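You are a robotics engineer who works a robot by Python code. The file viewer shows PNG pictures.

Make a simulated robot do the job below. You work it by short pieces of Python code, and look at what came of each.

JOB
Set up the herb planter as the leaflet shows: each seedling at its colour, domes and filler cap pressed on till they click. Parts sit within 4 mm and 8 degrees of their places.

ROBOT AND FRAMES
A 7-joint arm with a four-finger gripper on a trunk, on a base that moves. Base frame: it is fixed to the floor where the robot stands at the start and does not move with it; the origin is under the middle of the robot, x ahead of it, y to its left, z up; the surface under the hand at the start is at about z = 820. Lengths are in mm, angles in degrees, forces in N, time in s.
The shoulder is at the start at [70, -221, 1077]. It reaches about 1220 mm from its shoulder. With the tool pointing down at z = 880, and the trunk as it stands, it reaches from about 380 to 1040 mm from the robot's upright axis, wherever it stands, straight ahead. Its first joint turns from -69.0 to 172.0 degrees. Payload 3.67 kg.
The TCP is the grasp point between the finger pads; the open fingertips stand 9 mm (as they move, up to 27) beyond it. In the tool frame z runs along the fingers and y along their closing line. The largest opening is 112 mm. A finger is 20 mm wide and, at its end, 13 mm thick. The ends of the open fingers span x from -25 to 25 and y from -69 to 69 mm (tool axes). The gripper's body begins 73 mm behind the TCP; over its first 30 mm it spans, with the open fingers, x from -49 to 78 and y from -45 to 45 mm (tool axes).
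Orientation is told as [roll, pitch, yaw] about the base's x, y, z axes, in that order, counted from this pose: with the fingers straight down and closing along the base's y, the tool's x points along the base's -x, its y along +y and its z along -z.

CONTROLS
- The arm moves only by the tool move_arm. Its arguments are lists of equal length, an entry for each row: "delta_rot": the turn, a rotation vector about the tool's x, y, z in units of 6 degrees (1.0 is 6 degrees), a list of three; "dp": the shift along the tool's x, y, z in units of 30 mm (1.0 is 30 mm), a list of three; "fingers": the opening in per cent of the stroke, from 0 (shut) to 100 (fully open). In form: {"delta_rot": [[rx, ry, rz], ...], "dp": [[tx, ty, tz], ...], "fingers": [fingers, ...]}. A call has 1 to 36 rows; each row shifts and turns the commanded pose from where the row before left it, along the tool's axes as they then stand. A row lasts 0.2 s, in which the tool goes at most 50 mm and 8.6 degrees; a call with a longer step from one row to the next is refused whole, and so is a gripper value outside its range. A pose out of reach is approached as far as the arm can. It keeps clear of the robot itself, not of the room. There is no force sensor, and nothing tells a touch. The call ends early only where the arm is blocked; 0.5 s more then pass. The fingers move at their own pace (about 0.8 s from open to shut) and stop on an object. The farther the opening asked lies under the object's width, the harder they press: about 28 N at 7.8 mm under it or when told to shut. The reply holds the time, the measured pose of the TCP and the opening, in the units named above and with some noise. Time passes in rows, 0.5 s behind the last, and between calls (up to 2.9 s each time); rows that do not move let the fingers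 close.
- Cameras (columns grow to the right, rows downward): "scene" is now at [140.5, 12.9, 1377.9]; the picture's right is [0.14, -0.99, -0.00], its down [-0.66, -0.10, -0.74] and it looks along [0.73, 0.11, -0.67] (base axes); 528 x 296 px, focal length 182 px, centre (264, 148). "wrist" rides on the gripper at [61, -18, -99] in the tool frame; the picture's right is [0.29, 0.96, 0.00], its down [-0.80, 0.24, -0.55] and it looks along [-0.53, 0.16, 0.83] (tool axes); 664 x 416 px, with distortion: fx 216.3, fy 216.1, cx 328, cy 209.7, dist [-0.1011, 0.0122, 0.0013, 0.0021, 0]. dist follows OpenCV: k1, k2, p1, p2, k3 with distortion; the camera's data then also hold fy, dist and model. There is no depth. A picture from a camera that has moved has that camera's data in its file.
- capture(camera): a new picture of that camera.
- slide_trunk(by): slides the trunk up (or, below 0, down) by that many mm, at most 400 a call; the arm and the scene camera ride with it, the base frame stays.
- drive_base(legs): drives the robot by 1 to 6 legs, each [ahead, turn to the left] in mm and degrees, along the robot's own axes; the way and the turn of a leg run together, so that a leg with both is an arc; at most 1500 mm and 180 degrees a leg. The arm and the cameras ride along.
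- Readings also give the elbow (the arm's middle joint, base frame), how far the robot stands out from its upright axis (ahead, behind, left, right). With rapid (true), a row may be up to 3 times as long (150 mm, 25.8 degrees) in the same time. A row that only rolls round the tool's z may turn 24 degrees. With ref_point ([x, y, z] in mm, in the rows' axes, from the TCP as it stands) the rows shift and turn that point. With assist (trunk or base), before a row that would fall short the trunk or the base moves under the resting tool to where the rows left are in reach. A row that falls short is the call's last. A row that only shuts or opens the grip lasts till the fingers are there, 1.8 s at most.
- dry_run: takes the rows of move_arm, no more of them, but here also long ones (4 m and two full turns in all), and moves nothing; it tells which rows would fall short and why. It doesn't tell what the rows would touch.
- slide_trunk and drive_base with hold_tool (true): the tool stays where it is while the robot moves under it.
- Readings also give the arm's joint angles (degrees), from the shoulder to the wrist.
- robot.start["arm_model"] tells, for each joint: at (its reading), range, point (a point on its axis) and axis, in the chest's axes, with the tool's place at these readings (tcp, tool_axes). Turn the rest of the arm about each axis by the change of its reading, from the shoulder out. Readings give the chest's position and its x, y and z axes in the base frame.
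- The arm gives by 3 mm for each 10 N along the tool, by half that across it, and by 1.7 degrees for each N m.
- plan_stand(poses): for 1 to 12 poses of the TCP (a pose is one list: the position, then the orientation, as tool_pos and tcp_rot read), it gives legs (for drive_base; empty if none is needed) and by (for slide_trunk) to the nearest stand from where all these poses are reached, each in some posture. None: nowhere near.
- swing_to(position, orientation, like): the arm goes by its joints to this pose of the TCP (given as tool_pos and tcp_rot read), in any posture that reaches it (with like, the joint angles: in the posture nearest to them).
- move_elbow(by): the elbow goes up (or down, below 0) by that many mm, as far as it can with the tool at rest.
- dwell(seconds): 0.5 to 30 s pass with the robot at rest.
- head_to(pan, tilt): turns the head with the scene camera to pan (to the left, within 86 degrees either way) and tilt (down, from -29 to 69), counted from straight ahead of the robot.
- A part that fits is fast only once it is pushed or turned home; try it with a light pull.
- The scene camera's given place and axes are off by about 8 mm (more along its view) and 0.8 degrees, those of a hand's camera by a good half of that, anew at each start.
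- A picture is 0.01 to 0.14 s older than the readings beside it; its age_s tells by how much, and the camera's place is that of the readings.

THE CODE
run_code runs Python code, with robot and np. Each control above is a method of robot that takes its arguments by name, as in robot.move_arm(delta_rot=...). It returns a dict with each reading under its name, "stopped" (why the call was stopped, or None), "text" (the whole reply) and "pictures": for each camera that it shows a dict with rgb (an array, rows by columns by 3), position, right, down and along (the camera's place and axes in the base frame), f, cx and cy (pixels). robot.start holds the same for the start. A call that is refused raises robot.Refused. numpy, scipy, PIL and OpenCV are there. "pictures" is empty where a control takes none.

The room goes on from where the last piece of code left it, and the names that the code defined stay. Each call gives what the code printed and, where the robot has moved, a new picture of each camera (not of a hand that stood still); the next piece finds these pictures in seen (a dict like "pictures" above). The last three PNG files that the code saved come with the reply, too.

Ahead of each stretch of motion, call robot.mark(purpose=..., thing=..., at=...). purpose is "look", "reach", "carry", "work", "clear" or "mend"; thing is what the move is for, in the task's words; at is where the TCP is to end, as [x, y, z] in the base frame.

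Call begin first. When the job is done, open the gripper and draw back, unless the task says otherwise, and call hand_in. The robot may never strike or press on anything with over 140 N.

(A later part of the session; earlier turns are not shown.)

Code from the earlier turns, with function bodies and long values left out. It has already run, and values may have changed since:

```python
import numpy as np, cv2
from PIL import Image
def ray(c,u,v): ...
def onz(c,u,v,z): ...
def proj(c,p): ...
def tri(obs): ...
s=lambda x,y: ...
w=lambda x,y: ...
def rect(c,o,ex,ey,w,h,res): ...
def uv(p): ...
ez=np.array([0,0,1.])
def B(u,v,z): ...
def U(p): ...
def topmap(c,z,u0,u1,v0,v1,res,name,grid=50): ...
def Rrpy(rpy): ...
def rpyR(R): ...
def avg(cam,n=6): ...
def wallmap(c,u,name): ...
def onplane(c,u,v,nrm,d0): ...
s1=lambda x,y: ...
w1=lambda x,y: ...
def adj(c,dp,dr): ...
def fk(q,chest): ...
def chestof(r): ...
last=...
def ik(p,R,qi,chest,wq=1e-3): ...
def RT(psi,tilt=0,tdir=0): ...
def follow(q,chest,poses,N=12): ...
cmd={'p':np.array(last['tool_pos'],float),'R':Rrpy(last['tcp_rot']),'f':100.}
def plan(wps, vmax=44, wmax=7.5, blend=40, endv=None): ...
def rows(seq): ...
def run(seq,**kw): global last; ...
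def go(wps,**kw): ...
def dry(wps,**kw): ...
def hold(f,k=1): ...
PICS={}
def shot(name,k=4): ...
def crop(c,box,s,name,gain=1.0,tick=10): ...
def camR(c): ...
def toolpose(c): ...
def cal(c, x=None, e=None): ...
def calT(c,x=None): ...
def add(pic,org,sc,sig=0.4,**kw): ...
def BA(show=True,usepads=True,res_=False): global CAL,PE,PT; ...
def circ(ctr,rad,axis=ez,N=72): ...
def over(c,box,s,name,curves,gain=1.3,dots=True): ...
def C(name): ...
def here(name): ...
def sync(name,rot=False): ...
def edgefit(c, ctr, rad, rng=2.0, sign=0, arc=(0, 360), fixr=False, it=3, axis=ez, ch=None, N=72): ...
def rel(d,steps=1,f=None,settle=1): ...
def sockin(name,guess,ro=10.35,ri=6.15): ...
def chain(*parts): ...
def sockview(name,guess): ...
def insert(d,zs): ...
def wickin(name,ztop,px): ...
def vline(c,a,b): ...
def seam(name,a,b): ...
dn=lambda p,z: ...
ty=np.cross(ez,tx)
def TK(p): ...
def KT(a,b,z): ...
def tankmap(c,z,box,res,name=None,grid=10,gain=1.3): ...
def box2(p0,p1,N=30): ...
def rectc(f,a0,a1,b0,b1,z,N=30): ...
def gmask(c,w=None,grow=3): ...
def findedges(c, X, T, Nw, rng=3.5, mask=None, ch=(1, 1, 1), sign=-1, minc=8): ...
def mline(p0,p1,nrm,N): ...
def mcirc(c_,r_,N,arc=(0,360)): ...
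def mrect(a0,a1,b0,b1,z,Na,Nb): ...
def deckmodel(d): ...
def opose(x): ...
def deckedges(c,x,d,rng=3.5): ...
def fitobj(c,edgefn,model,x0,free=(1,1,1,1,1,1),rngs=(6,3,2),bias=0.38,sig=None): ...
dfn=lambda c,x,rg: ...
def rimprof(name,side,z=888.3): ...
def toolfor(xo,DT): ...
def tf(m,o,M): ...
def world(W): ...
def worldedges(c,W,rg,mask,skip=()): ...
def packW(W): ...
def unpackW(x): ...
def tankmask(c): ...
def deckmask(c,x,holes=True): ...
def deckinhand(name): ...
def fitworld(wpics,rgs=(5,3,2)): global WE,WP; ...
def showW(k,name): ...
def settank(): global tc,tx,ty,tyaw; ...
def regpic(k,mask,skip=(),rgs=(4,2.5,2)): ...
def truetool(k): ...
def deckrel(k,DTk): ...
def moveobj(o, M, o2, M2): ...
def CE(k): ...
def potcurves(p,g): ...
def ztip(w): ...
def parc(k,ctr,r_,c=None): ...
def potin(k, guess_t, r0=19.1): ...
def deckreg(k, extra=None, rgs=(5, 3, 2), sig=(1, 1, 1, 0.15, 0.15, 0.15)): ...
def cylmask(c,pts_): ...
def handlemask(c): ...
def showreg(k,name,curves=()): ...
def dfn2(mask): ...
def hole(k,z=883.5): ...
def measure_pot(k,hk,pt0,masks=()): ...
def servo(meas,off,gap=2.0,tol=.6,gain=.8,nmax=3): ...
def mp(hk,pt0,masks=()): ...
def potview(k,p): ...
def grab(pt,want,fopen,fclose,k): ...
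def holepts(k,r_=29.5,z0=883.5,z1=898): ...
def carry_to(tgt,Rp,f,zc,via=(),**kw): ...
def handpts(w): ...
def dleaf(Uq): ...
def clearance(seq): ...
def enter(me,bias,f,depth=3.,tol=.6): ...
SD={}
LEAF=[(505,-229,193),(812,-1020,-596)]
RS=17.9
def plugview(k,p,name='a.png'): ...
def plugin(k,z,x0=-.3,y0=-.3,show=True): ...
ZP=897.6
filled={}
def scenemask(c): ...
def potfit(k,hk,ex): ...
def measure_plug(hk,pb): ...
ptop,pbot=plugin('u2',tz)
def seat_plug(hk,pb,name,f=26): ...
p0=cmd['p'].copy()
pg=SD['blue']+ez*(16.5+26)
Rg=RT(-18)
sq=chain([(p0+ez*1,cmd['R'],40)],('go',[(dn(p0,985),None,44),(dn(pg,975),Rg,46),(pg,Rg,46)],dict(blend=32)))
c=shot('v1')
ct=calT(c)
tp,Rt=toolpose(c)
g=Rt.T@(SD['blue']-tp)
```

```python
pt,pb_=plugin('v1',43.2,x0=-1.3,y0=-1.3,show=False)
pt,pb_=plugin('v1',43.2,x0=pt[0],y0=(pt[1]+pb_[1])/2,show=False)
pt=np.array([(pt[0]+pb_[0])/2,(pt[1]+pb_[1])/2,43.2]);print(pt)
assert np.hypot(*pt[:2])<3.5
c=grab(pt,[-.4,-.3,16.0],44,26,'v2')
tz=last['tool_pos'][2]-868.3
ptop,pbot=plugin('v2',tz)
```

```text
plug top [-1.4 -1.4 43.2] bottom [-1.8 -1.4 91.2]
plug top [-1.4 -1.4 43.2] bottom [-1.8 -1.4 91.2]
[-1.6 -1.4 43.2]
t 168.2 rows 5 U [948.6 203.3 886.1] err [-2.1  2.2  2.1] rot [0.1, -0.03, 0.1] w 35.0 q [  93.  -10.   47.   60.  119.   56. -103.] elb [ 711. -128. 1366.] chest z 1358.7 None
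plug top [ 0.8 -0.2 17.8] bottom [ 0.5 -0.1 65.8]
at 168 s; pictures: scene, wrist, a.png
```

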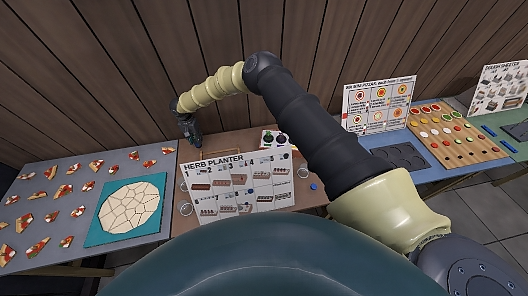

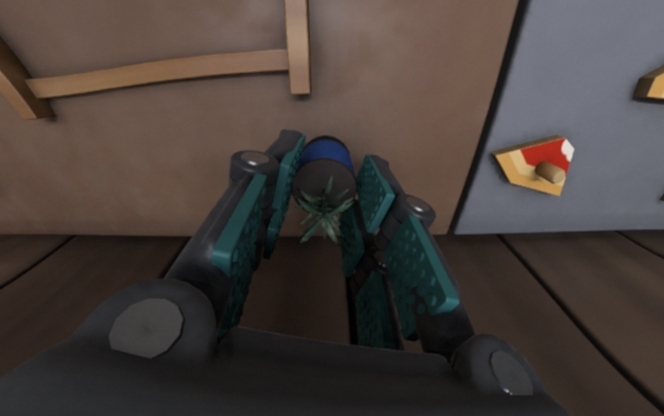

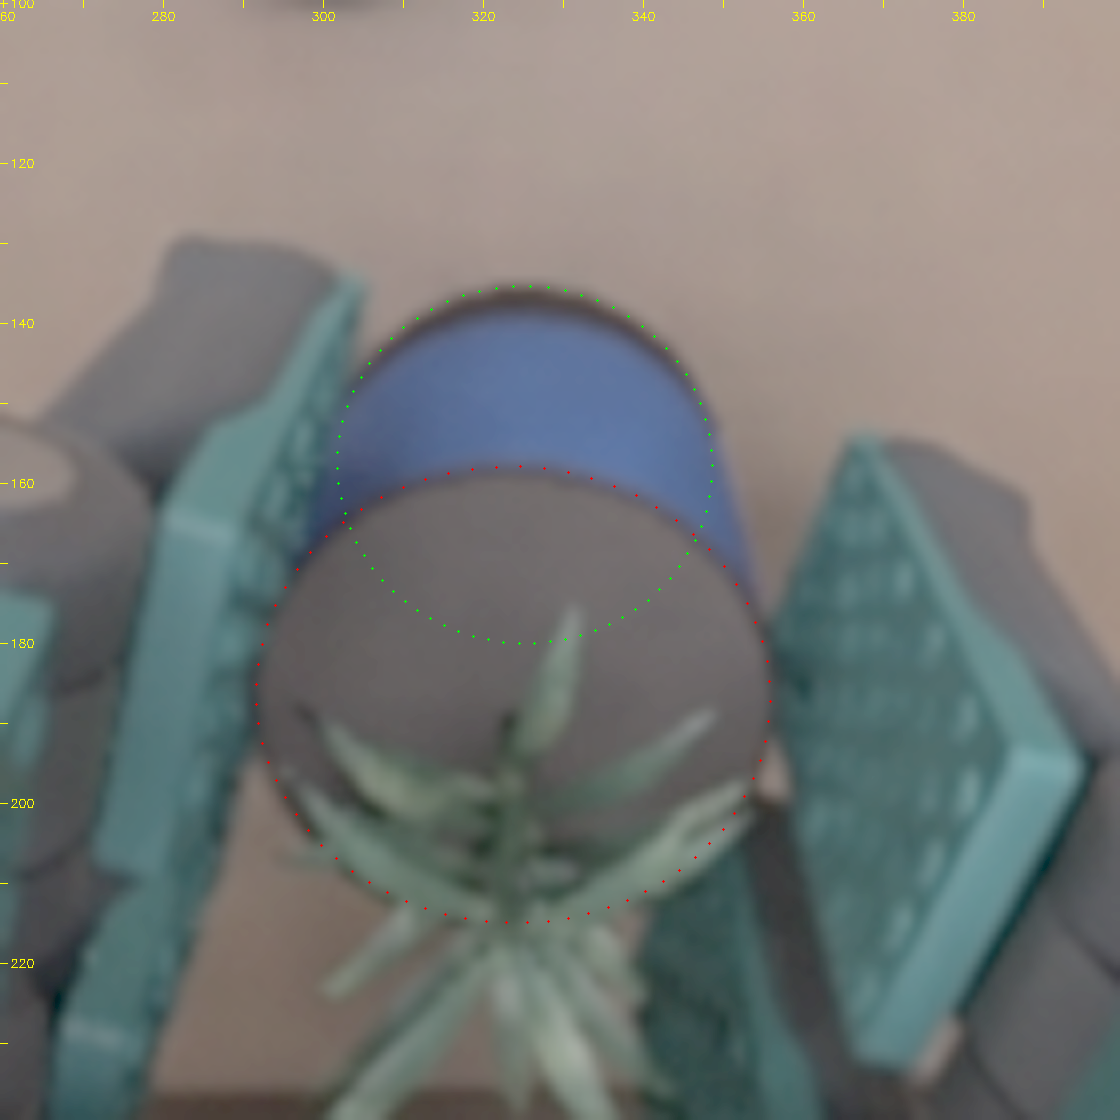

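```python
Rp=RT(-18)
tgt=hole(3,ZP)+8*ez-Rp@pbot-0.6*ty-B(-0.8,.5,0.8)
p0=cmd['p'].copy()
sq=chain(('go',[(dn(p0,965),None,None),(B(900,10,1022),None,None),(dn(tgt,1022),Rp,None),(tgt+ez*9,Rp,None)],dict(blend=40)),[(tgt+ez*3.5,Rp,26),(tgt,Rp,26)])
clearance(sq)
for p,R,f in sq: print(U(p).round(),end=' ')
robot.mark(purpose="carry",thing="blue seedling",at=(tgt-44*ez).tolist())
run(sq)
off=measure_plug(3,pbot)
```

```text
leaflet: hand (np.float64(94.0), 12, [80.0, -38.0, -80.0]) arm (185, 19) wall 28 q end [ 121.   46.   25.  109.  101.   45. -116.] rows 20
[951. 201. 903.] [950. 200. 942.] [943. 173. 973.] [933. 133. 985.] [922.  92. 997.] [ 911.   52. 1009.] [ 900.   11. 1019.] [ 890.  -31. 1022.] [ 880.  -73. 1022.] [ 870. -115. 1022.] [ 859. -157. 1022.] [ 849. -200. 1022.] [ 839. -242. 1022.] [ 829. -284. 1022.] [ 818. -326. 1022.] [ 808. -368. 1021.] [ 806. -378.  995.] [ 806. -378.  980.] [ 806. -378.  974.] [ 806. -378.  971.] t 172.7 rows 20 U [ 806.6 -378.9  969.4] err [ 0.9 -0.7 -1.2] rot [0.03, 0.1, 0.0] w 35.0 q [ 122.   45.   24.  109.  102.   44. -116.] elb [ 542. -596. 1526.] chest z 1357.1 None
reg m36 [-0.36, 1.62, -0.19, 0.03, -0.17, -0.0] 82 183 0.17
 pot 3 off from hole [-0.5 -1.8] [35, 30, 15] [np.float64(0.08), np.float64(-0.1), np.float64(-0.24)]
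 off(a,b,z) [0.2 2.4 5.8] true-cmd [ 0.4  0.3 -1.4]
at 173 s; pictures: scene, wrist, a.png
```

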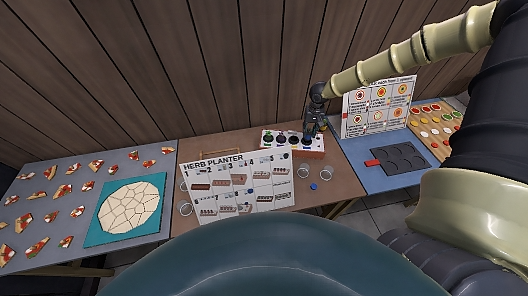

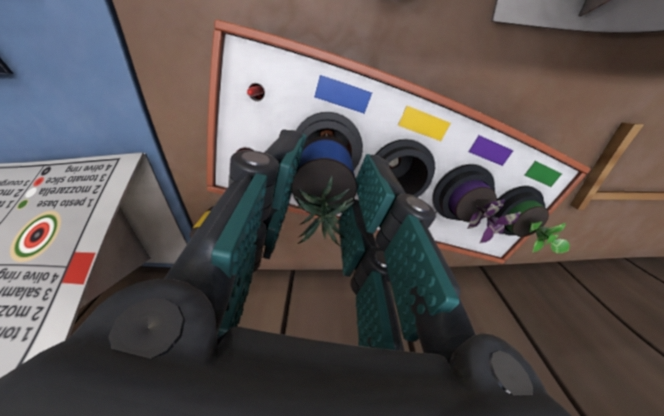

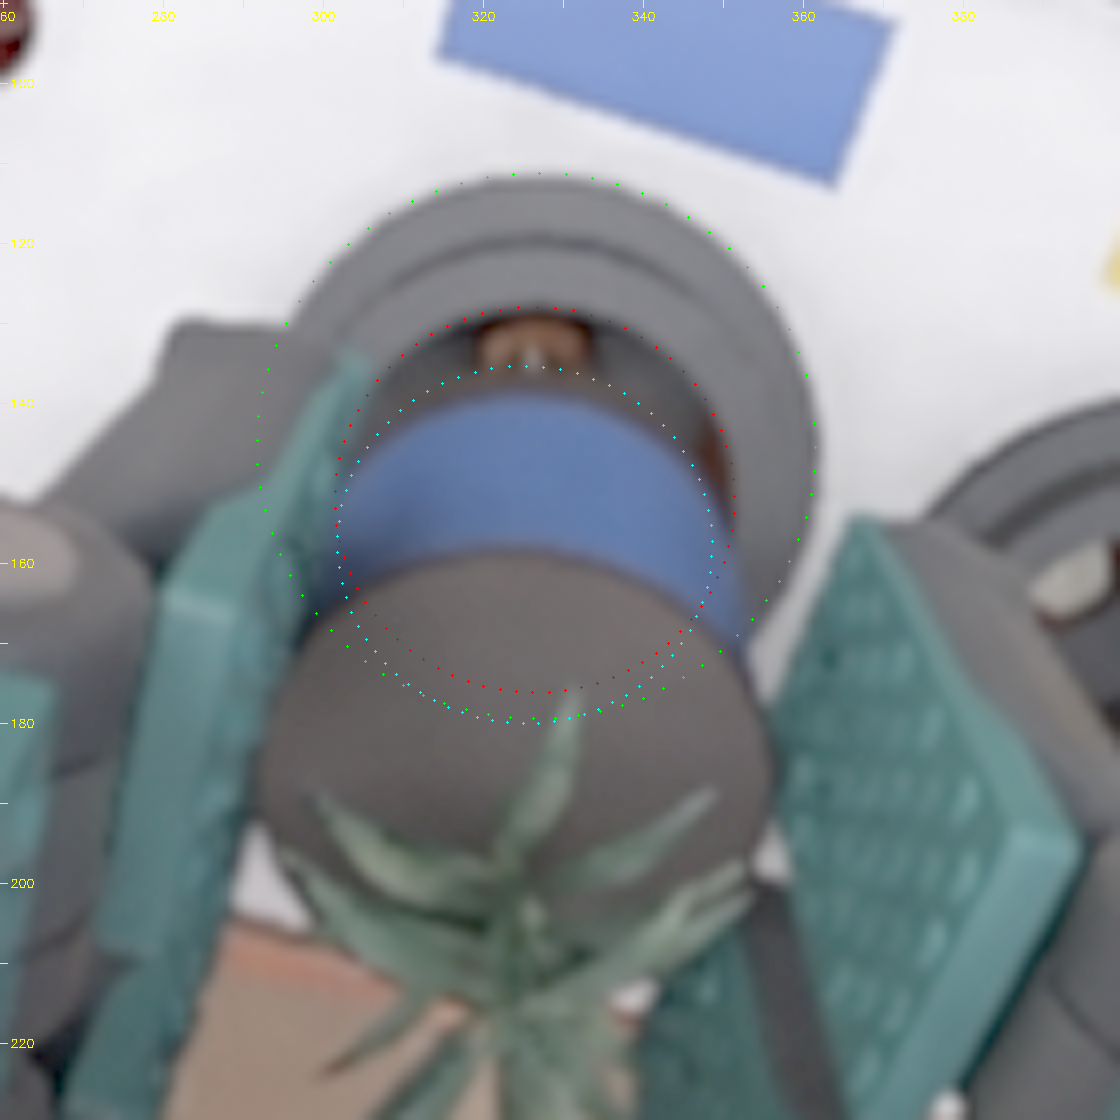

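```python
off=seat_plug(3,pbot,'blue seedling')
```

```text
reg m37 [-0.37, 1.64, -0.19, 0.02, -0.17, -0.0] 82 183 0.17
 pot 3 off from hole [-0.5 -1.8] [35, 30, 15] [np.float64(0.09), np.float64(-0.09), np.float64(-0.18)]
 off(a,b,z) [0.2 2.4 5.8] true-cmd [ 0.4  0.3 -1.4]
t 173.4 rows 2 U [ 805.9 -377.   965.8] err [ 1.6  0.7 -1. ] rot [0.25, 0.13, 0.1] w 35.0 q [ 122.   45.   24.  109.  102.   44. -116.] elb [ 547. -598. 1530.] chest z 1357.1 None
reg m38 [-0.8, -1.51, 1.27, -0.01, -0.22, -0.12] 82 181 0.15
 pot 3 off from hole [-0.4 -1.9] [19, 28, 15] [np.float64(0.28), np.float64(-0.14), np.float64(-0.23)]
 off(a,b,z) [0.5 0.3 3.3] true-cmd [-0.4  0.  -0.2]
t 174.1 rows 2 U [ 804.6 -376.6  959.3] err [ 0.4  0.7 -1.3] rot [0.13, 0.06, -0.0] w 35.0 q [ 121.   44.   24.  109.  102.   44. -116.] elb [ 546. -597. 1523.] chest z 1357.1 None
reg m39 [-2.43, -2.4, 0.9, -0.06, -0.19, -0.0] 81 183 0.21
 pot 3 off from hole [-0.5 -1.8] [2, 28, 8] [np.float64(0.26), np.float64(-0.0), np.float64(-0.15)]
 off(a,b,z) [ 0.4  0.6 -2.6] true-cmd [ 0.2 -0.2  0.3]
t 175.4 rows 5 U [ 806.2 -376.1  924.7] err [ 2.   1.2 -1.4] rot [0.1, -0.03, 0.0] w 35.0 q [ 117.   44.   24.  107.  100.   41. -115.] elb [ 563. -589. 1506.] chest z 1357.1 None
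reg m40 [-0.64, -1.19, 1.54, 0.02, -0.08, -0.09] 82 168 0.27
 pot 3 off from hole [-0.5 -1.8] [0, 22, 0] [None, np.float64(0.02), None]
 off(a,b,z) [  0.2   0.9 -37.3] true-cmd [ 0.5 -0.2 -0. ]
at 175 s; pictures: scene, wrist, a.png
```

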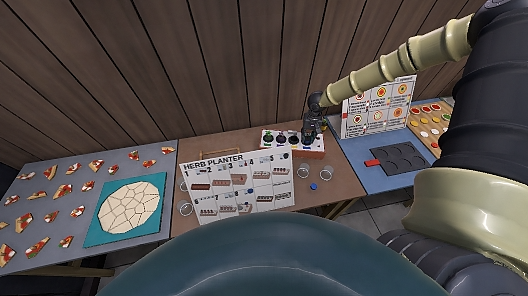

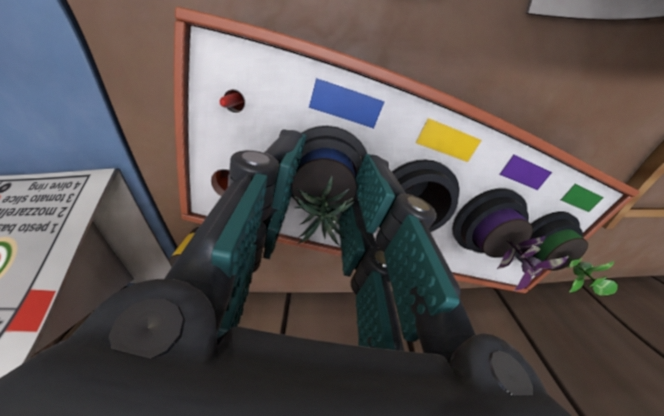

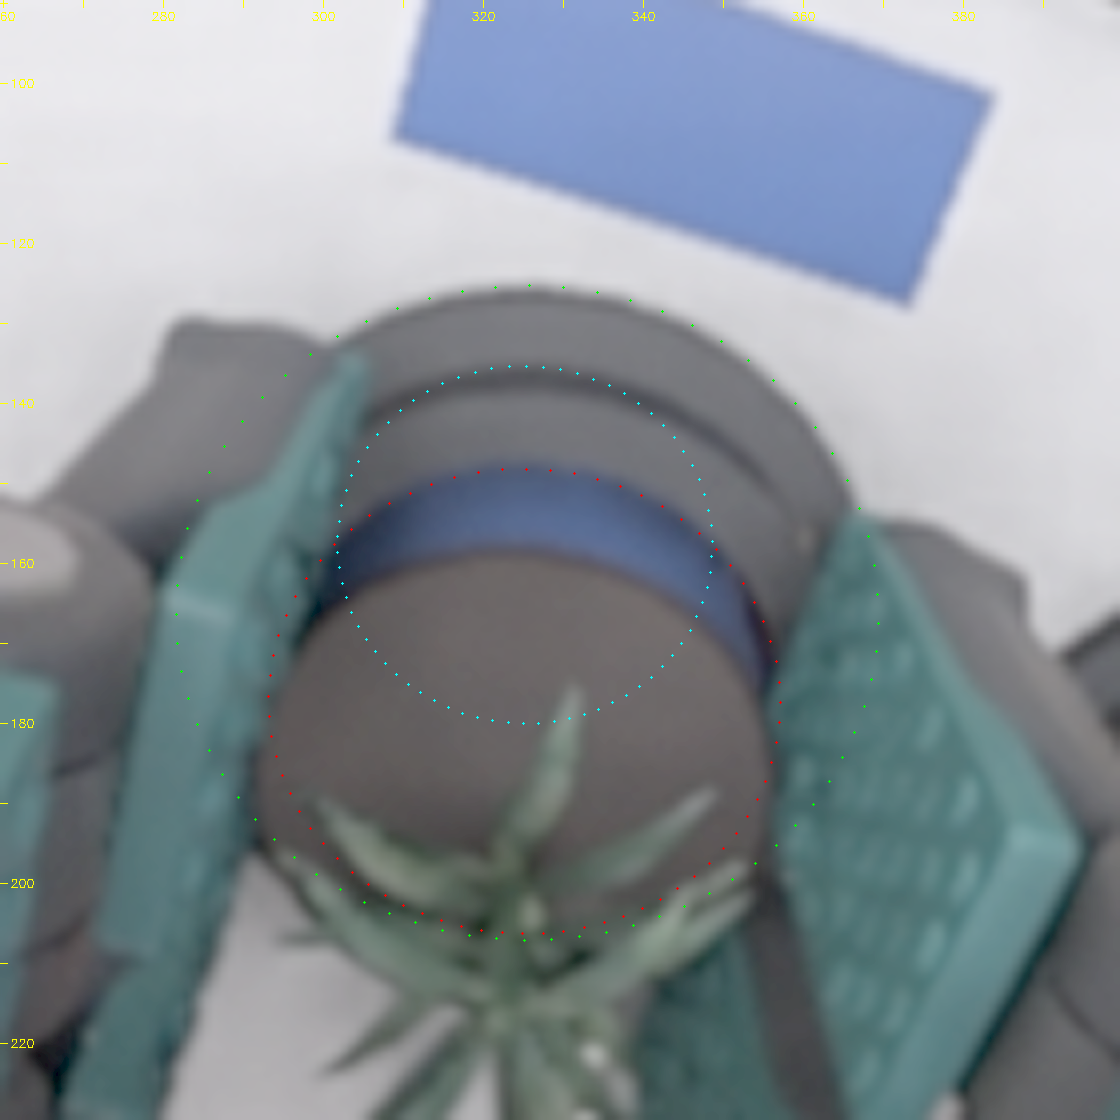

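```python
filled[3]=(20,938)
p0=cmd['p'].copy()
pg=SD['yellow']+ez*(15.5+26)
for ps in(0,-18,-30):
    Rg=RT(ps)
    sq=chain([(p0+ez*.5,cmd['R'],40)],('go',[(dn(p0,985),None,44),(dn(pg,975),Rg,46),(pg,Rg,46)],dict(blend=32)))
    print(ps);clearance(sq+[(pg-26*ez,Rg,46)])
    r=robot.dry_run(**rows(sq));print(r['text'][:300])
print(LEAF)
```

```text
0
leaflet: hand (np.float64(23.0), 10, [27.0, -48.0, -34.0]) arm (41, 10) wall 71 q end [ 105.   48.   32.   82.  112.   47. -161.] rows 11
every row is in reach
-18
leaflet: hand (np.float64(18.0), 7, [-27.0, -48.0, -34.0]) arm (41, 10) wall 66 q end [ 106.   47.   30.   82.  114.   46. -143.] rows 11
every row is in reach
-30
leaflet: hand (np.float64(16.0), 8, [-27.0, -48.0, -34.0]) arm (41, 10) wall 66 q end [ 107.   46.   29.   82.  115.   46. -131.] rows 11
every row is in reach
[(505, -229, 193), (812, -1020, -596)]
at 175 s; pictures: scene, wrist
```

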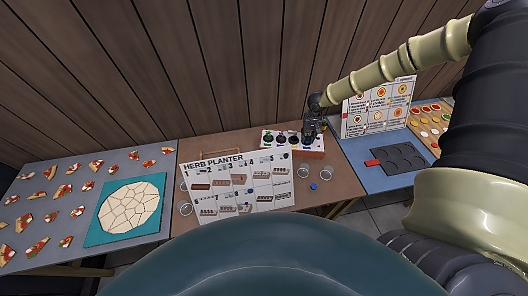

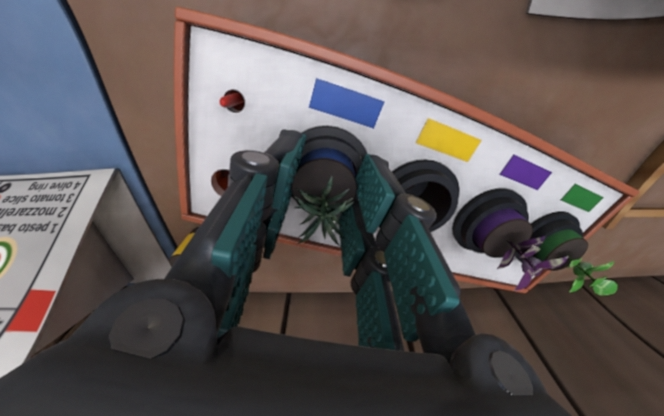

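```python
c=CE('m40')
edge=[B(812+.506*s_,-596,820+.8625*s_) for s_ in np.linspace(0,303,40)]
over(c,(0,120,240,400),4,'a.png',[np.array(edge),circ(SD['yellow'],18),circ(dn(SD['yellow'],820),18)],1.5)
print(U(onz(c,118,168,820)))
```

```text
[ 819.3 -600.4  820. ]
at 175 s; pictures: a.png
```

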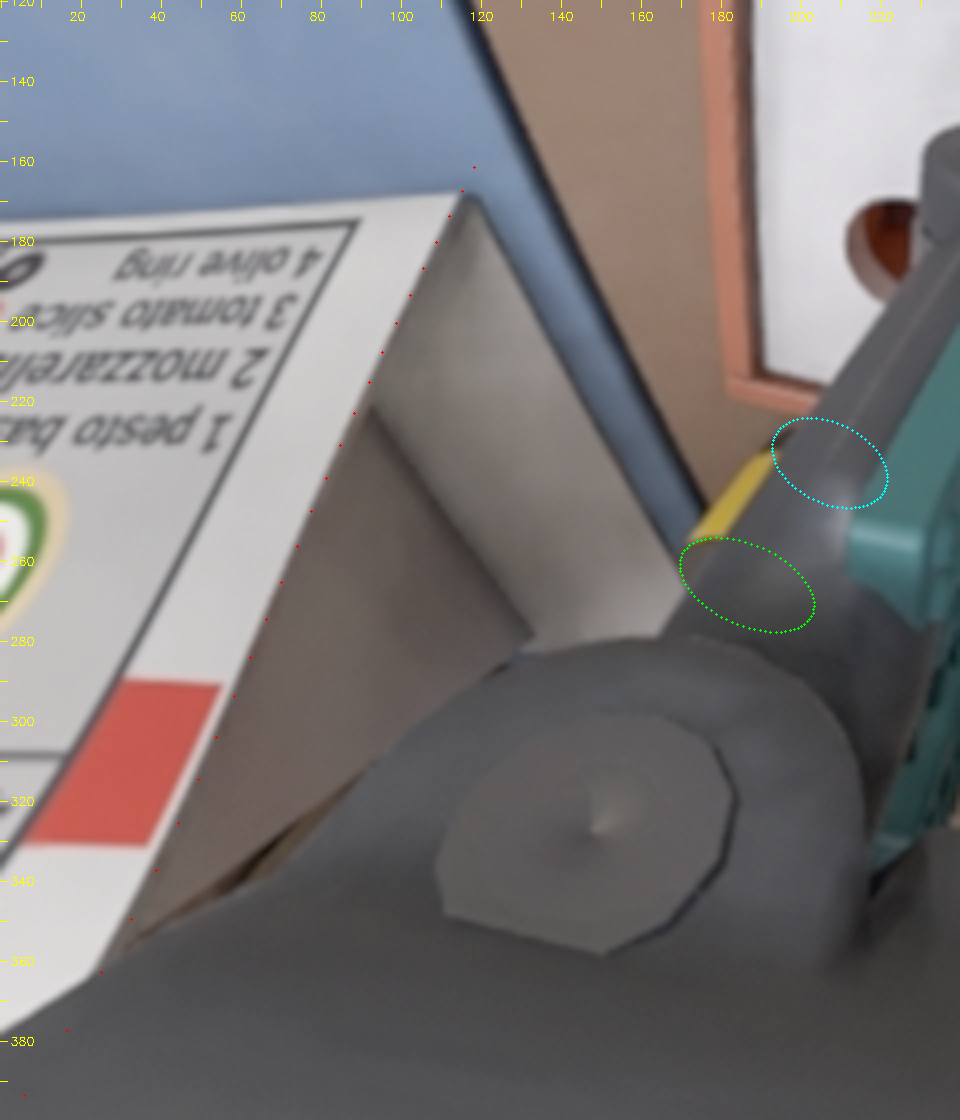

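```python
Rg=RT(-14)
pg=SD['yellow']+ez*(15.5+26)
sq=chain([(p0+ez*.5,cmd['R'],40)],('go',[(dn(p0,985),None,44),(dn(pg,975),Rg,44),(pg,Rg,45)],dict(blend=32)))
clearance(sq)
robot.mark(purpose="clear",thing="blue seedling",at=dn(p0,985).tolist())
run(sq[:3])
robot.mark(purpose="reach",thing="yellow seedling",at=(SD['yellow']+ez*15.5).tolist())
run(sq[3:])
c=shot('w1')
ct=calT(c)
tp,Rt=toolpose(c)
g=Rt.T@(SD['yellow']-tp);print(g)
zz=cmd['p'][2]-868.0
pt,pb_=plugin('w1',zz,x0=g[0],y0=g[1],show=False)
pt,pb_=plugin('w1',zz,x0=pt[0],y0=(pt[1]+pb_[1])/2)
```

```text
leaflet: hand (np.float64(20.0), 9, [-28.0, -45.0, -98.0]) arm (51, 9) wall 67 q end [ 109.   48.   30.   83.  113.   48. -147.] rows 10
t 177.1 rows 3 U [ 807.9 -382.2  976.1] err [ 0.2 -0.1 -1.3] rot [0.13, 0.06, -0.0] w 48.9 q [ 122.   45.   24.  109.  103.   45. -117.] elb [ 537. -601. 1528.] chest z 1359.0 None
t 179.5 rows 7 U [ 914.4 -523.6  910. ] err [ 1.9  2.1 -1.1] rot [0.41, 0.0, 0.2] w 49.7 q [ 108.   48.   31.   83.  113.   48. -147.] elb [ 555. -615. 1440.] chest z 1357.0 None
[ 0.9 -3.2 40.7]
plug top [-1.5 -1.7 43.1] bottom [-0.9 -1.9 91.1]
plug top [-1.4 -1.2 43.1] bottom [-0.9 -1.8 91.1]
at 180 s; pictures: scene, wrist, a.png
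```

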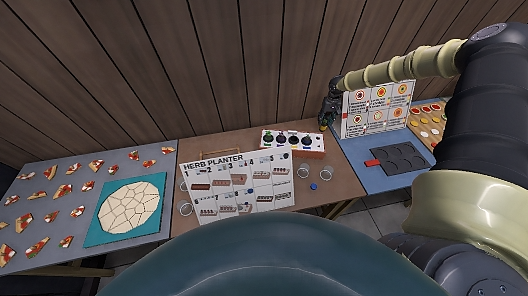

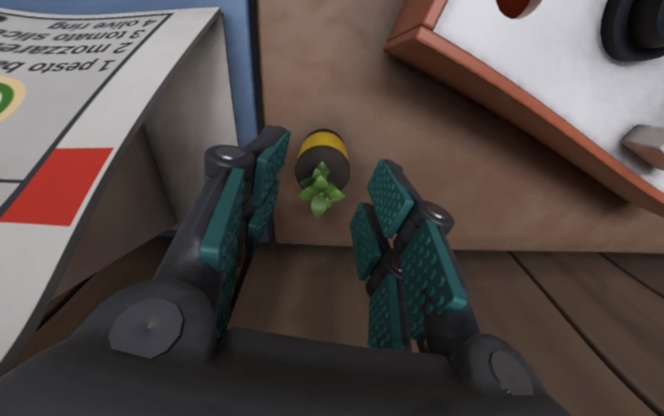

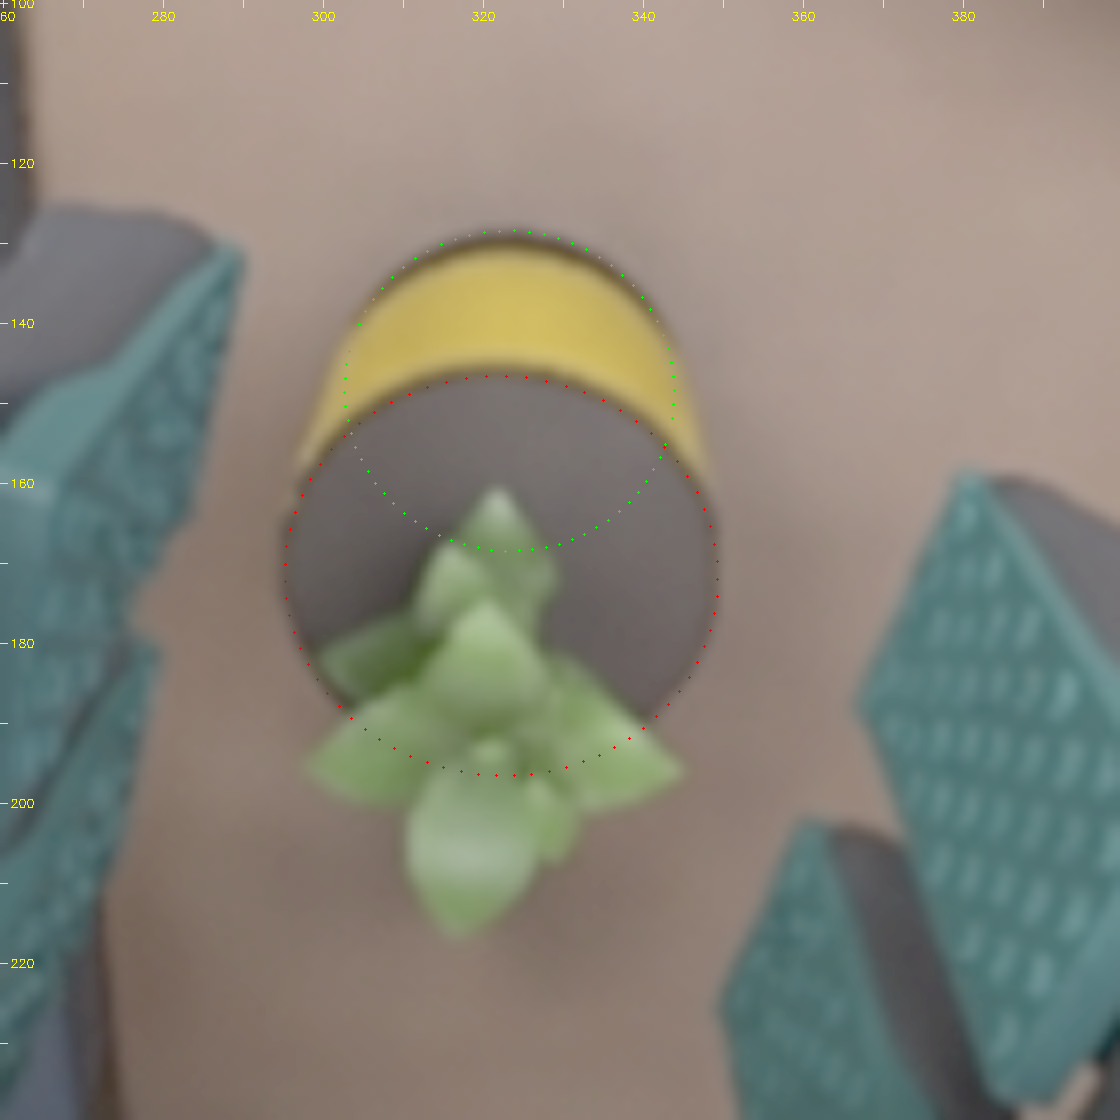

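```python
pt=np.array([(pt[0]+pb_[0])/2,(pt[1]+pb_[1])/2,zz]);print(pt)
c=grab(pt,[-.7,-.5,16.5],44,26,'w2')
tz=last['tool_pos'][2]-868.0;print(tz,cmd['p'][2]-868)
ptop,pbot=plugin('w2',16.3)
```

```text
[-1.2 -1.5 43.1]
t 181.5 rows 5 U [ 915.1 -524.4  884.2] err [ 2.4  2.4 -0.3] rot [0.34, -0.29, 0.1] w 34.5 q [ 106.   47.   31.   82.  114.   46. -147.] elb [ 569. -610. 1430.] chest z 1358.8 None
16.200000000000045 16.5
plug top [-1.6 -0.  16.3] bottom [-1.3 -0.5 64.3]
at 182 s; pictures: scene, wrist, a.png
```

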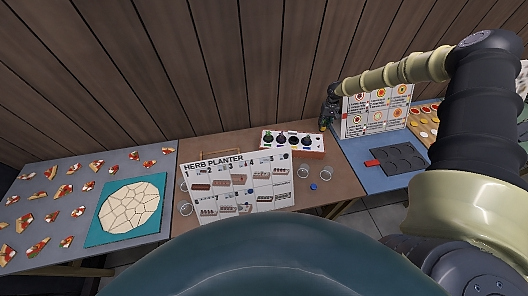

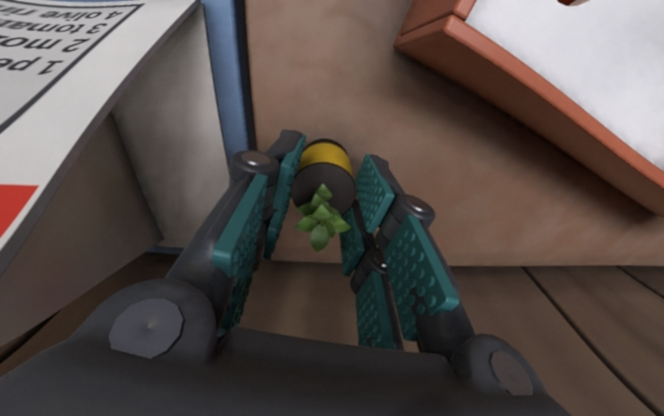

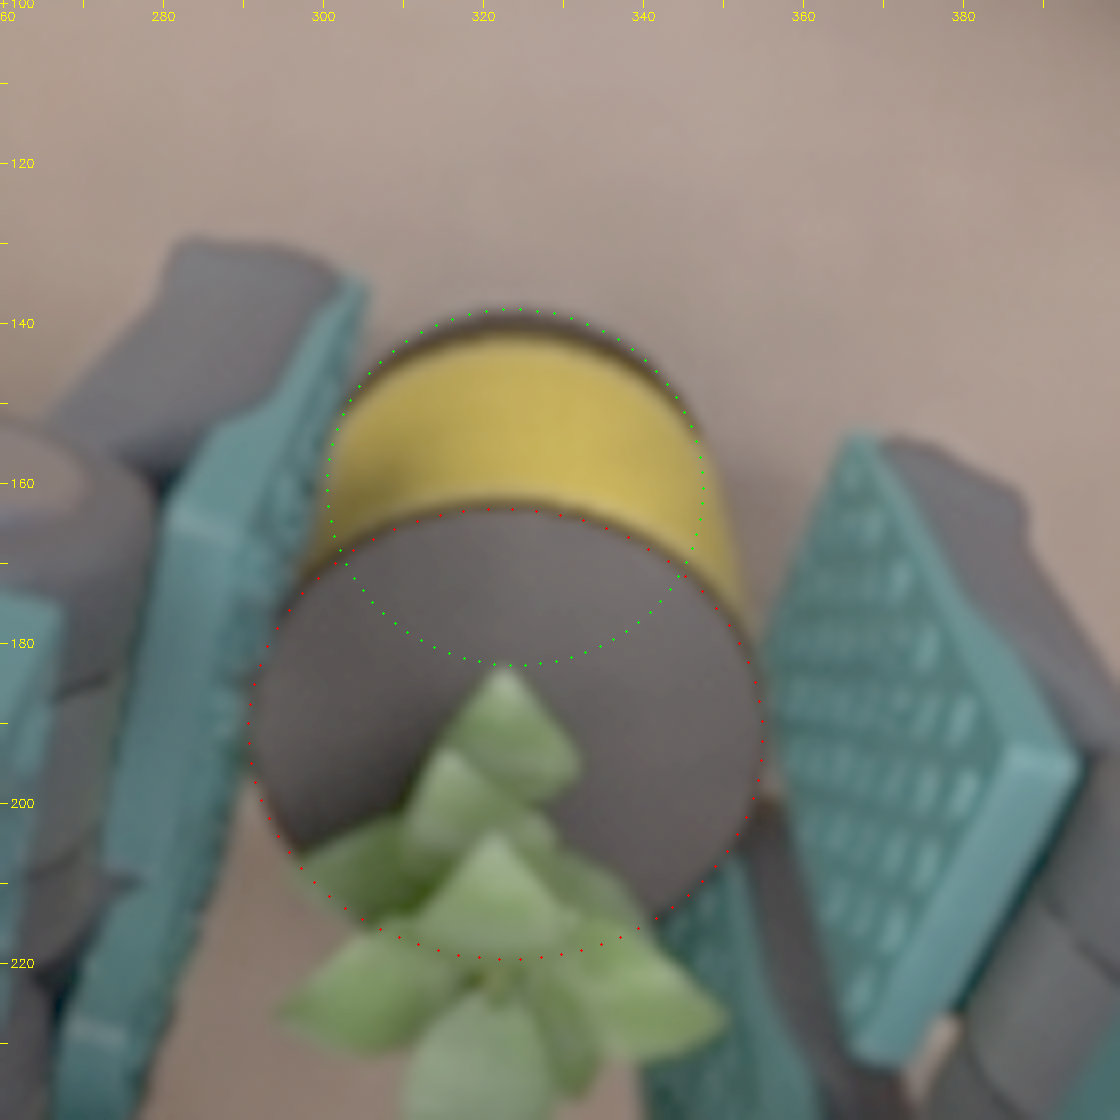

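```python
pc2=potfit('m31',2,np.zeros((416,664),bool))
Rp=RT(-18)
tgt=pc2+8*ez-Rp@pbot-B(0,.2,0)
p0=cmd['p'].copy()
sq=chain(('go',[(dn(p0,950),None,None),(B(880,-440,1005),None,None),(dn(tgt,1005),Rp,None),(tgt+ez*9,Rp,None)],dict(blend=30)),[(tgt+ez*3.5,Rp,26),(tgt,Rp,26)])
clearance(sq)
for p,R,f in sq: print(U(p).round(),round(np.linalg.norm(dn(p-hole(3),0))),end=' ')
assert all(np.linalg.norm(dn(p-hole(3),0))>45 or p[2]>1000 for p,R,f in sq)
robot.mark(purpose="carry",thing="yellow seedling",at=(tgt-44*ez).tolist())
run(sq)
off=measure_plug(2,pbot)
```

```text
pot 2 off from hole [-0.7 -1.1] [90, 38, 52] [np.float64(-0.12), np.float64(-0.54), np.float64(-0.03)]
leaflet: hand (np.float64(19.0), 0, [-28.0, -45.0, -112.0]) arm (46, 0) wall 67 q end [ 119.   38.   27.  108.  104.   43. -111.] rows 12
[ 913. -527.  902.] 184 [ 912. -525.  937.] 182 [ 903. -501.  966.] 158 [ 891. -470.  986.] 126 [ 878. -437. 1002.] 94 [ 863. -401. 1005.] 62 [ 847. -365. 1005.] 44 [ 832. -329. 1005.] 55 [ 824. -311.  993.] 69 [ 824. -311.  979.] 69 [ 824. -311.  973.] 69 [ 824. -311.  970.] 69 t 184.3 rows 12 U [ 823.3 -308.8  968.7] err [-0.5  2.6 -1.2] rot [0.19, -0.06, 0.3] w 34.5 q [ 119.   38.   27.  108.  104.   43. -111.] elb [ 584. -549. 1531.] chest z 1357.3 None
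reg m41 [-0.77, -1.06, 1.23, -0.11, -0.06, -0.09] 90 165 0.2
 pot 2 off from hole [ 0.2 -1.2] [20, 29, 12] [np.float64(0.11), np.float64(-0.12), np.float64(-0.16)]
 off(a,b,z) [-1.8 -0.1  7.9] true-cmd [-0.1  0.8 -0.1]
at 184 s; pictures: scene, wrist, a.png
```

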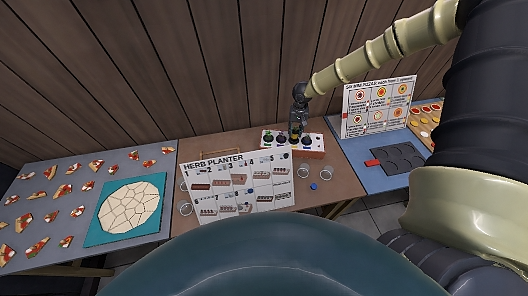

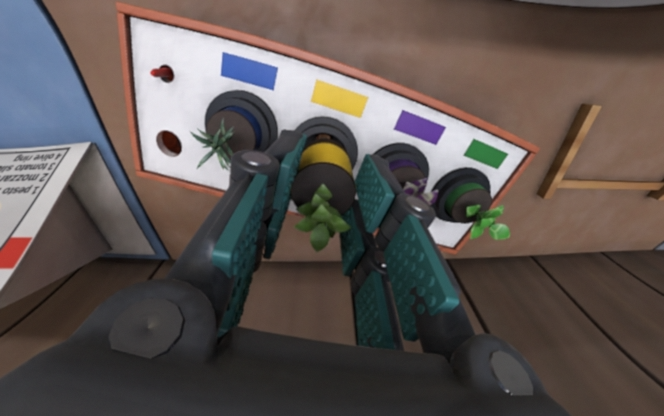

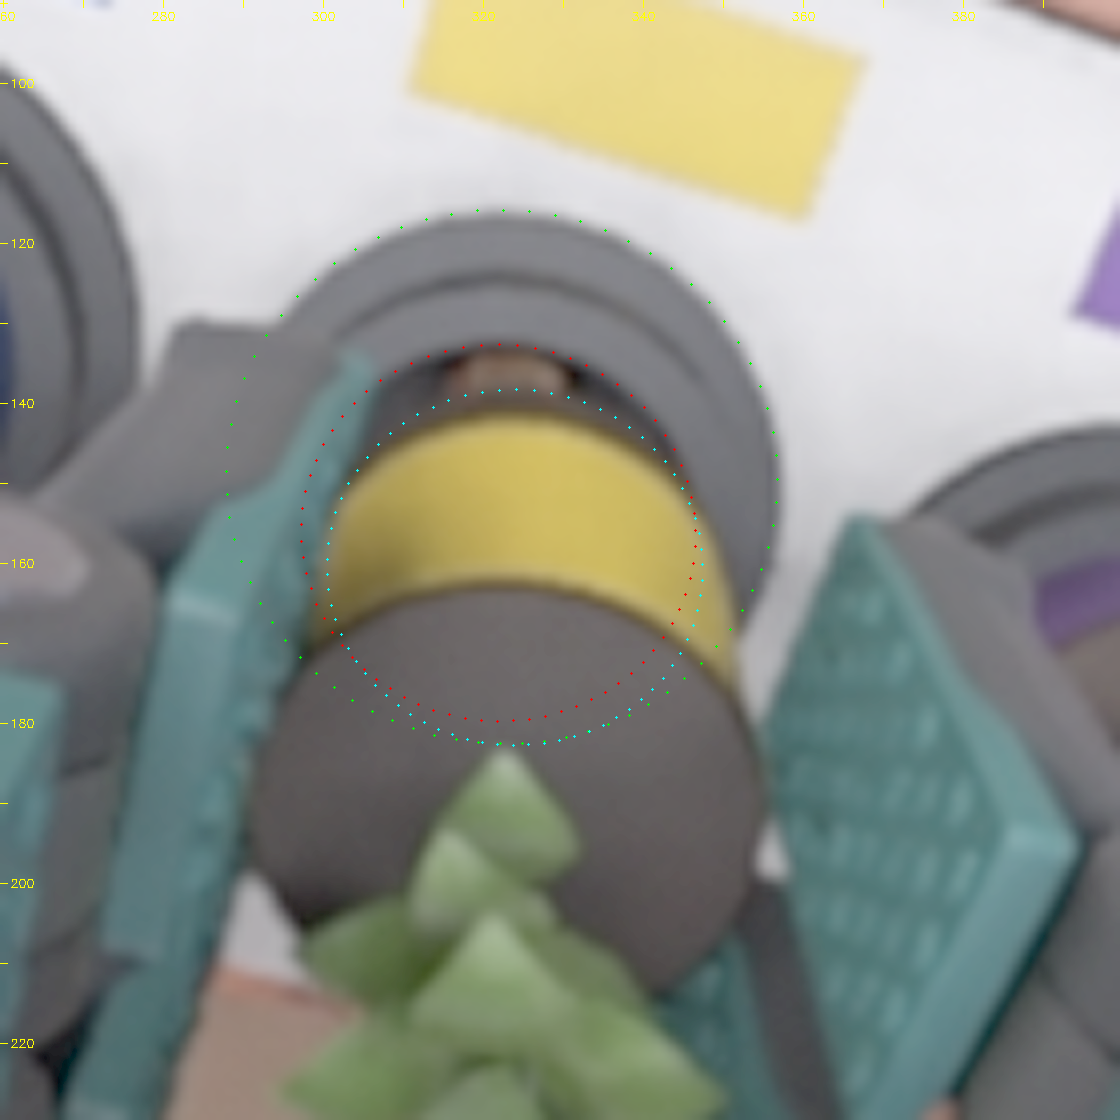

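```python
off=seat_plug(2,pbot,'yellow seedling')
```

```text
reg m42 [-0.77, -1.08, 1.24, -0.1, -0.06, -0.09] 90 165 0.16
 pot 2 off from hole [ 0.2 -1.2] [20, 29, 12] [np.float64(0.1), np.float64(-0.13), np.float64(-0.16)]
 off(a,b,z) [-1.8 -0.1  7.9] true-cmd [-0.1  0.8 -0.1]
t 185.3 rows 2 U [ 824.7 -311.3  963.8] err [ 1.2  1.2 -0.2] rot [0.19, -0.06, 0.2] w 34.5 q [ 119.   38.   27.  108.  104.   42. -111.] elb [ 589. -546. 1532.] chest z 1358.1 None
reg m43 [-0.26, -0.02, 1.74, 0.01, -0.01, -0.07] 90 164 0.22
 pot 2 off from hole [ 0.2 -1.2] [12, 28, 13] [np.float64(0.22), np.float64(-0.09), np.float64(-0.22)]
 off(a,b,z) [-0.7 -0.1  1.8] true-cmd [-0.2  0.9 -0.3]
t 186.1 rows 2 U [ 823.5 -312.1  958.2] err [ 0.1  0.7 -1. ] rot [0.19, -0.06, 0.2] w 34.5 q [ 118.   38.   27.  108.  104.   42. -111.] elb [ 591. -545. 1531.] chest z 1358.1 None
reg m44 [-1.32, -0.26, 0.64, -0.05, -0.05, -0.09] 90 163 0.22
 pot 2 off from hole [ 0.2 -1.1] [0, 26, 8] [None, np.float64(0.01), np.float64(-0.12)]
 off(a,b,z) [ 0.2  0.1 -3.2] true-cmd [-0.1  0.3 -0.5]
t 187.3 rows 5 U [ 824.6 -310.3  925.1] err [ 1.1  2.6 -0.3] rot [0.29, -0.09, 0.2] w 34.5 q [ 115.   37.   26.  106.  102.   40. -110.] elb [ 602. -539. 1512.] chest z 1358.1 None
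reg m45 [-0.34, -0.91, 1.43, -0.16, -0.1, -0.11] 81 145 0.23
 pot 2 off from hole [ 0.1 -1.1] [0, 22, 0] [None, np.float64(-0.01), None]
 off(a,b,z) [ -1.4  -0.1 -34.6] true-cmd [0.1 2.  1.9]
at 187 s; pictures: scene, wrist, a.png
```

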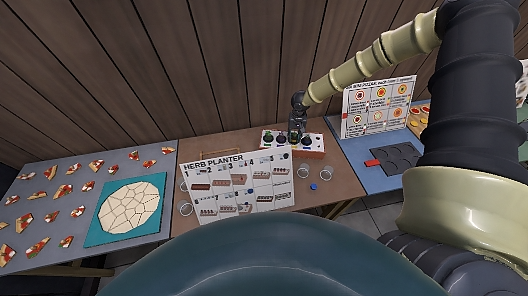

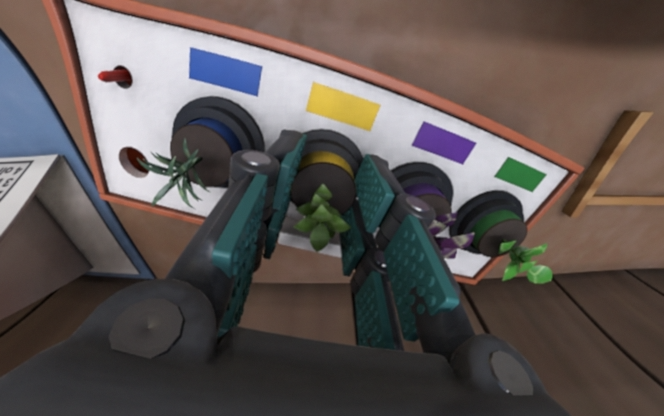

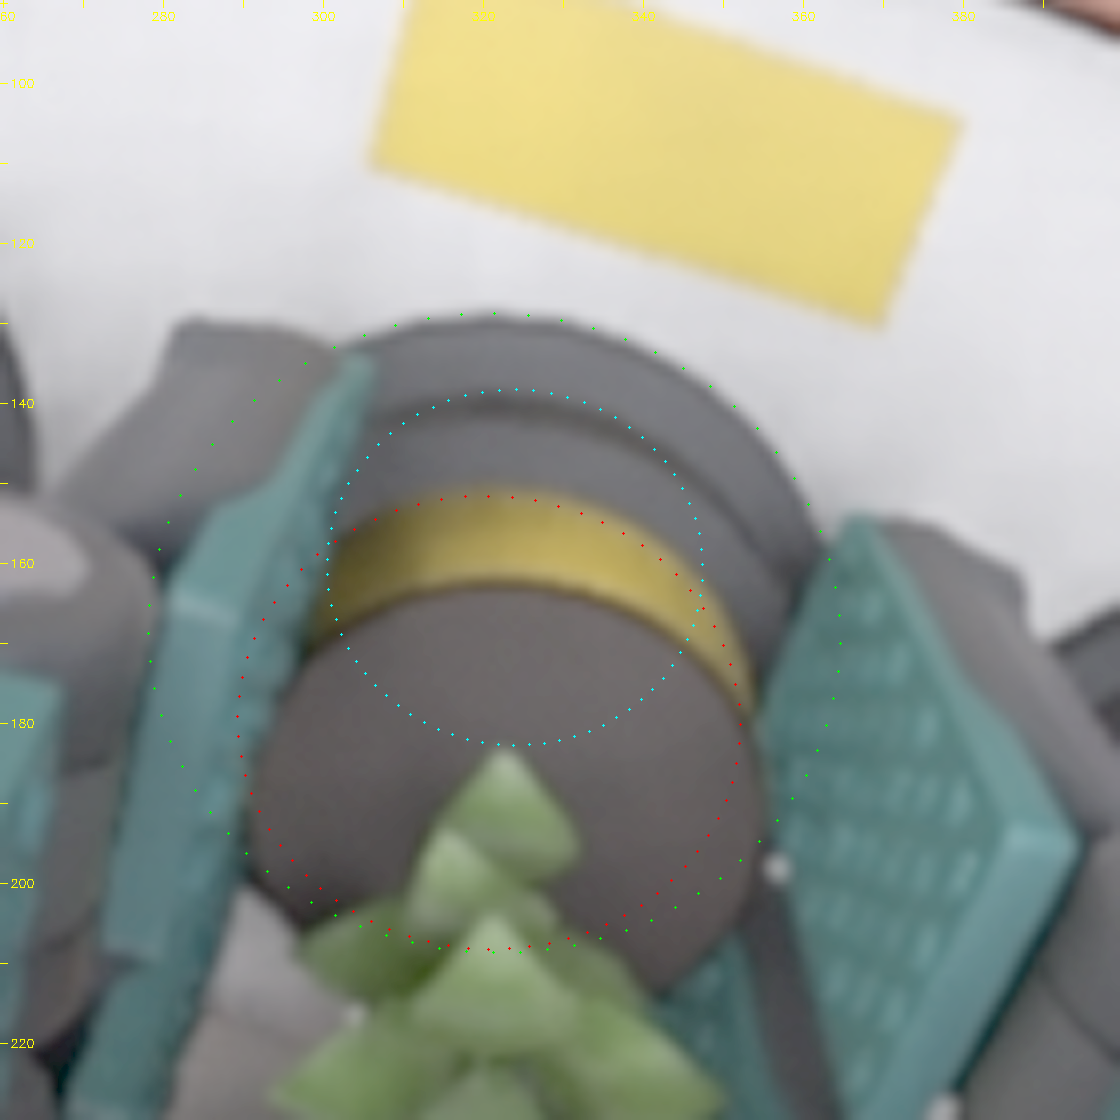

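```python
filled[2]=(20,938)
DM={'d1':B(658.4,-317.0,820),'d2':B(622.3,-423.6,820),'d3':B(708,260,820),'d4':B(588,252,820)}
CAP=B(571,-340,837.5)
for nm,p in list(DM.items())+[('cap',CAP)]:
    out=[]
    for k,c in PICS.items():
        if 'tp' not in c: continue
        try: cc=CE(k)
        except Exception as e: continue
        pp=p+ez*(30 if nm!='cap' else 0);d=pp-cc['position'];D=np.linalg.norm(d);ca=d@cc['along']/D
        if ca<.5: continue
        q=proj(cc,pp[None])[0]
        if 25<q[0]<640 and 15<q[1]<400 and not gmask(c)[int(q[1]),int(q[0])]:
            out.append((round(D),k,q.round().astype(int).tolist(),round(np.degrees(np.arccos(-d[2]/D)))))
    print(nm,sorted(out)[:14])
```

```text
d1 [(195, 'b4', [45, 137], 57), (199, 'b2', [58, 128], 55), (200, 'b3', [62, 130], 55), (233, 'c5', [65, 229], 64), (235, 'c4', [67, 232], 64), (241, 'c3', [83, 215], 61), (272, 'h6', [83, 165], 55), (273, 'h5', [89, 162], 55), (275, 's2', [544, 266], 64), (279, 'h4', [95, 161], 54), (283, 's1', [523, 250], 59), (284, 'h3', [101, 155], 52), (288, 'a7', [89, 276], 68), (288, 'a8', [89, 278], 68)]
d2 [(219, 'd4', [55, 201], 62), (225, 'd3', [74, 192], 59), (245, 'r2', [296, 315], 60), (266, 'b4', [80, 259], 67), (268, 'b2', [86, 250], 65), (269, 'b3', [88, 250], 65), (337, 'h6', [112, 253], 63), (339, 'h5', [116, 249], 62), (343, 'h4', [120, 246], 61), (347, 'h3', [123, 240], 60)]
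d3 [(254, 'a1', [284, 45], 12)]
d4 [(301, 'a1', [165, 23], 34)]
cap [(197, 'f3', [437, 199], 40), (197, 'r1', [293, 213], 35), (217, 'f2', [422, 183], 35), (228, 's2', [565, 174], 54), (240, 's1', [537, 163], 49), (355, 'h6', [44, 185], 62), (357, 'h5', [49, 182], 61), (361, 'h4', [56, 181], 60), (365, 'h3', [60, 175], 59), (371, 'a7', [41, 270], 71), (371, 'a8', [41, 271], 71), (373, 'a6', [51, 263], 69), (374, 'a5', [51, 260], 69), (396, 'a4', [96, 229], 61)]
at 187 s; pictures: none, as the robot has not moved
```

```python
def tile(k,p,half=45,s=5,curves=(),gain=1.4):
    c=CE(k);q=proj(c,p[None])[0].round().astype(int)
    x0=int(np.clip(q[0]-half,0,664-2*half));y0=int(np.clip(q[1]-half,0,416-2*half))
    im=over(c,(x0,y0,x0+2*half,y0+2*half),s,None,curves,gain);cv2.putText(im,k,(s*half,2*s*half-10),0,.7,(255,255,255),2);return im
ims=[tile(k,DM[d]+30*ez,56,4) for k,d in(('b4','d1'),('c4','d1'),('s1','d1'),('d4','d2'),('r2','d2'),('a1','d3'))]
Image.fromarray(np.vstack([np.hstack(ims[:3]),np.hstack(ims[3:])])).save('a.png')
ims=[tile(k,CAP-8*ez,32,7) for k in('f3','r1','f2','s2','s1','h6')]
Image.fromarray(np.vstack([np.hstack(ims[:3]),np.hstack(ims[3:])])).save('b.png')
```

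```text
at 187 s; pictures: a.png, b.png
```

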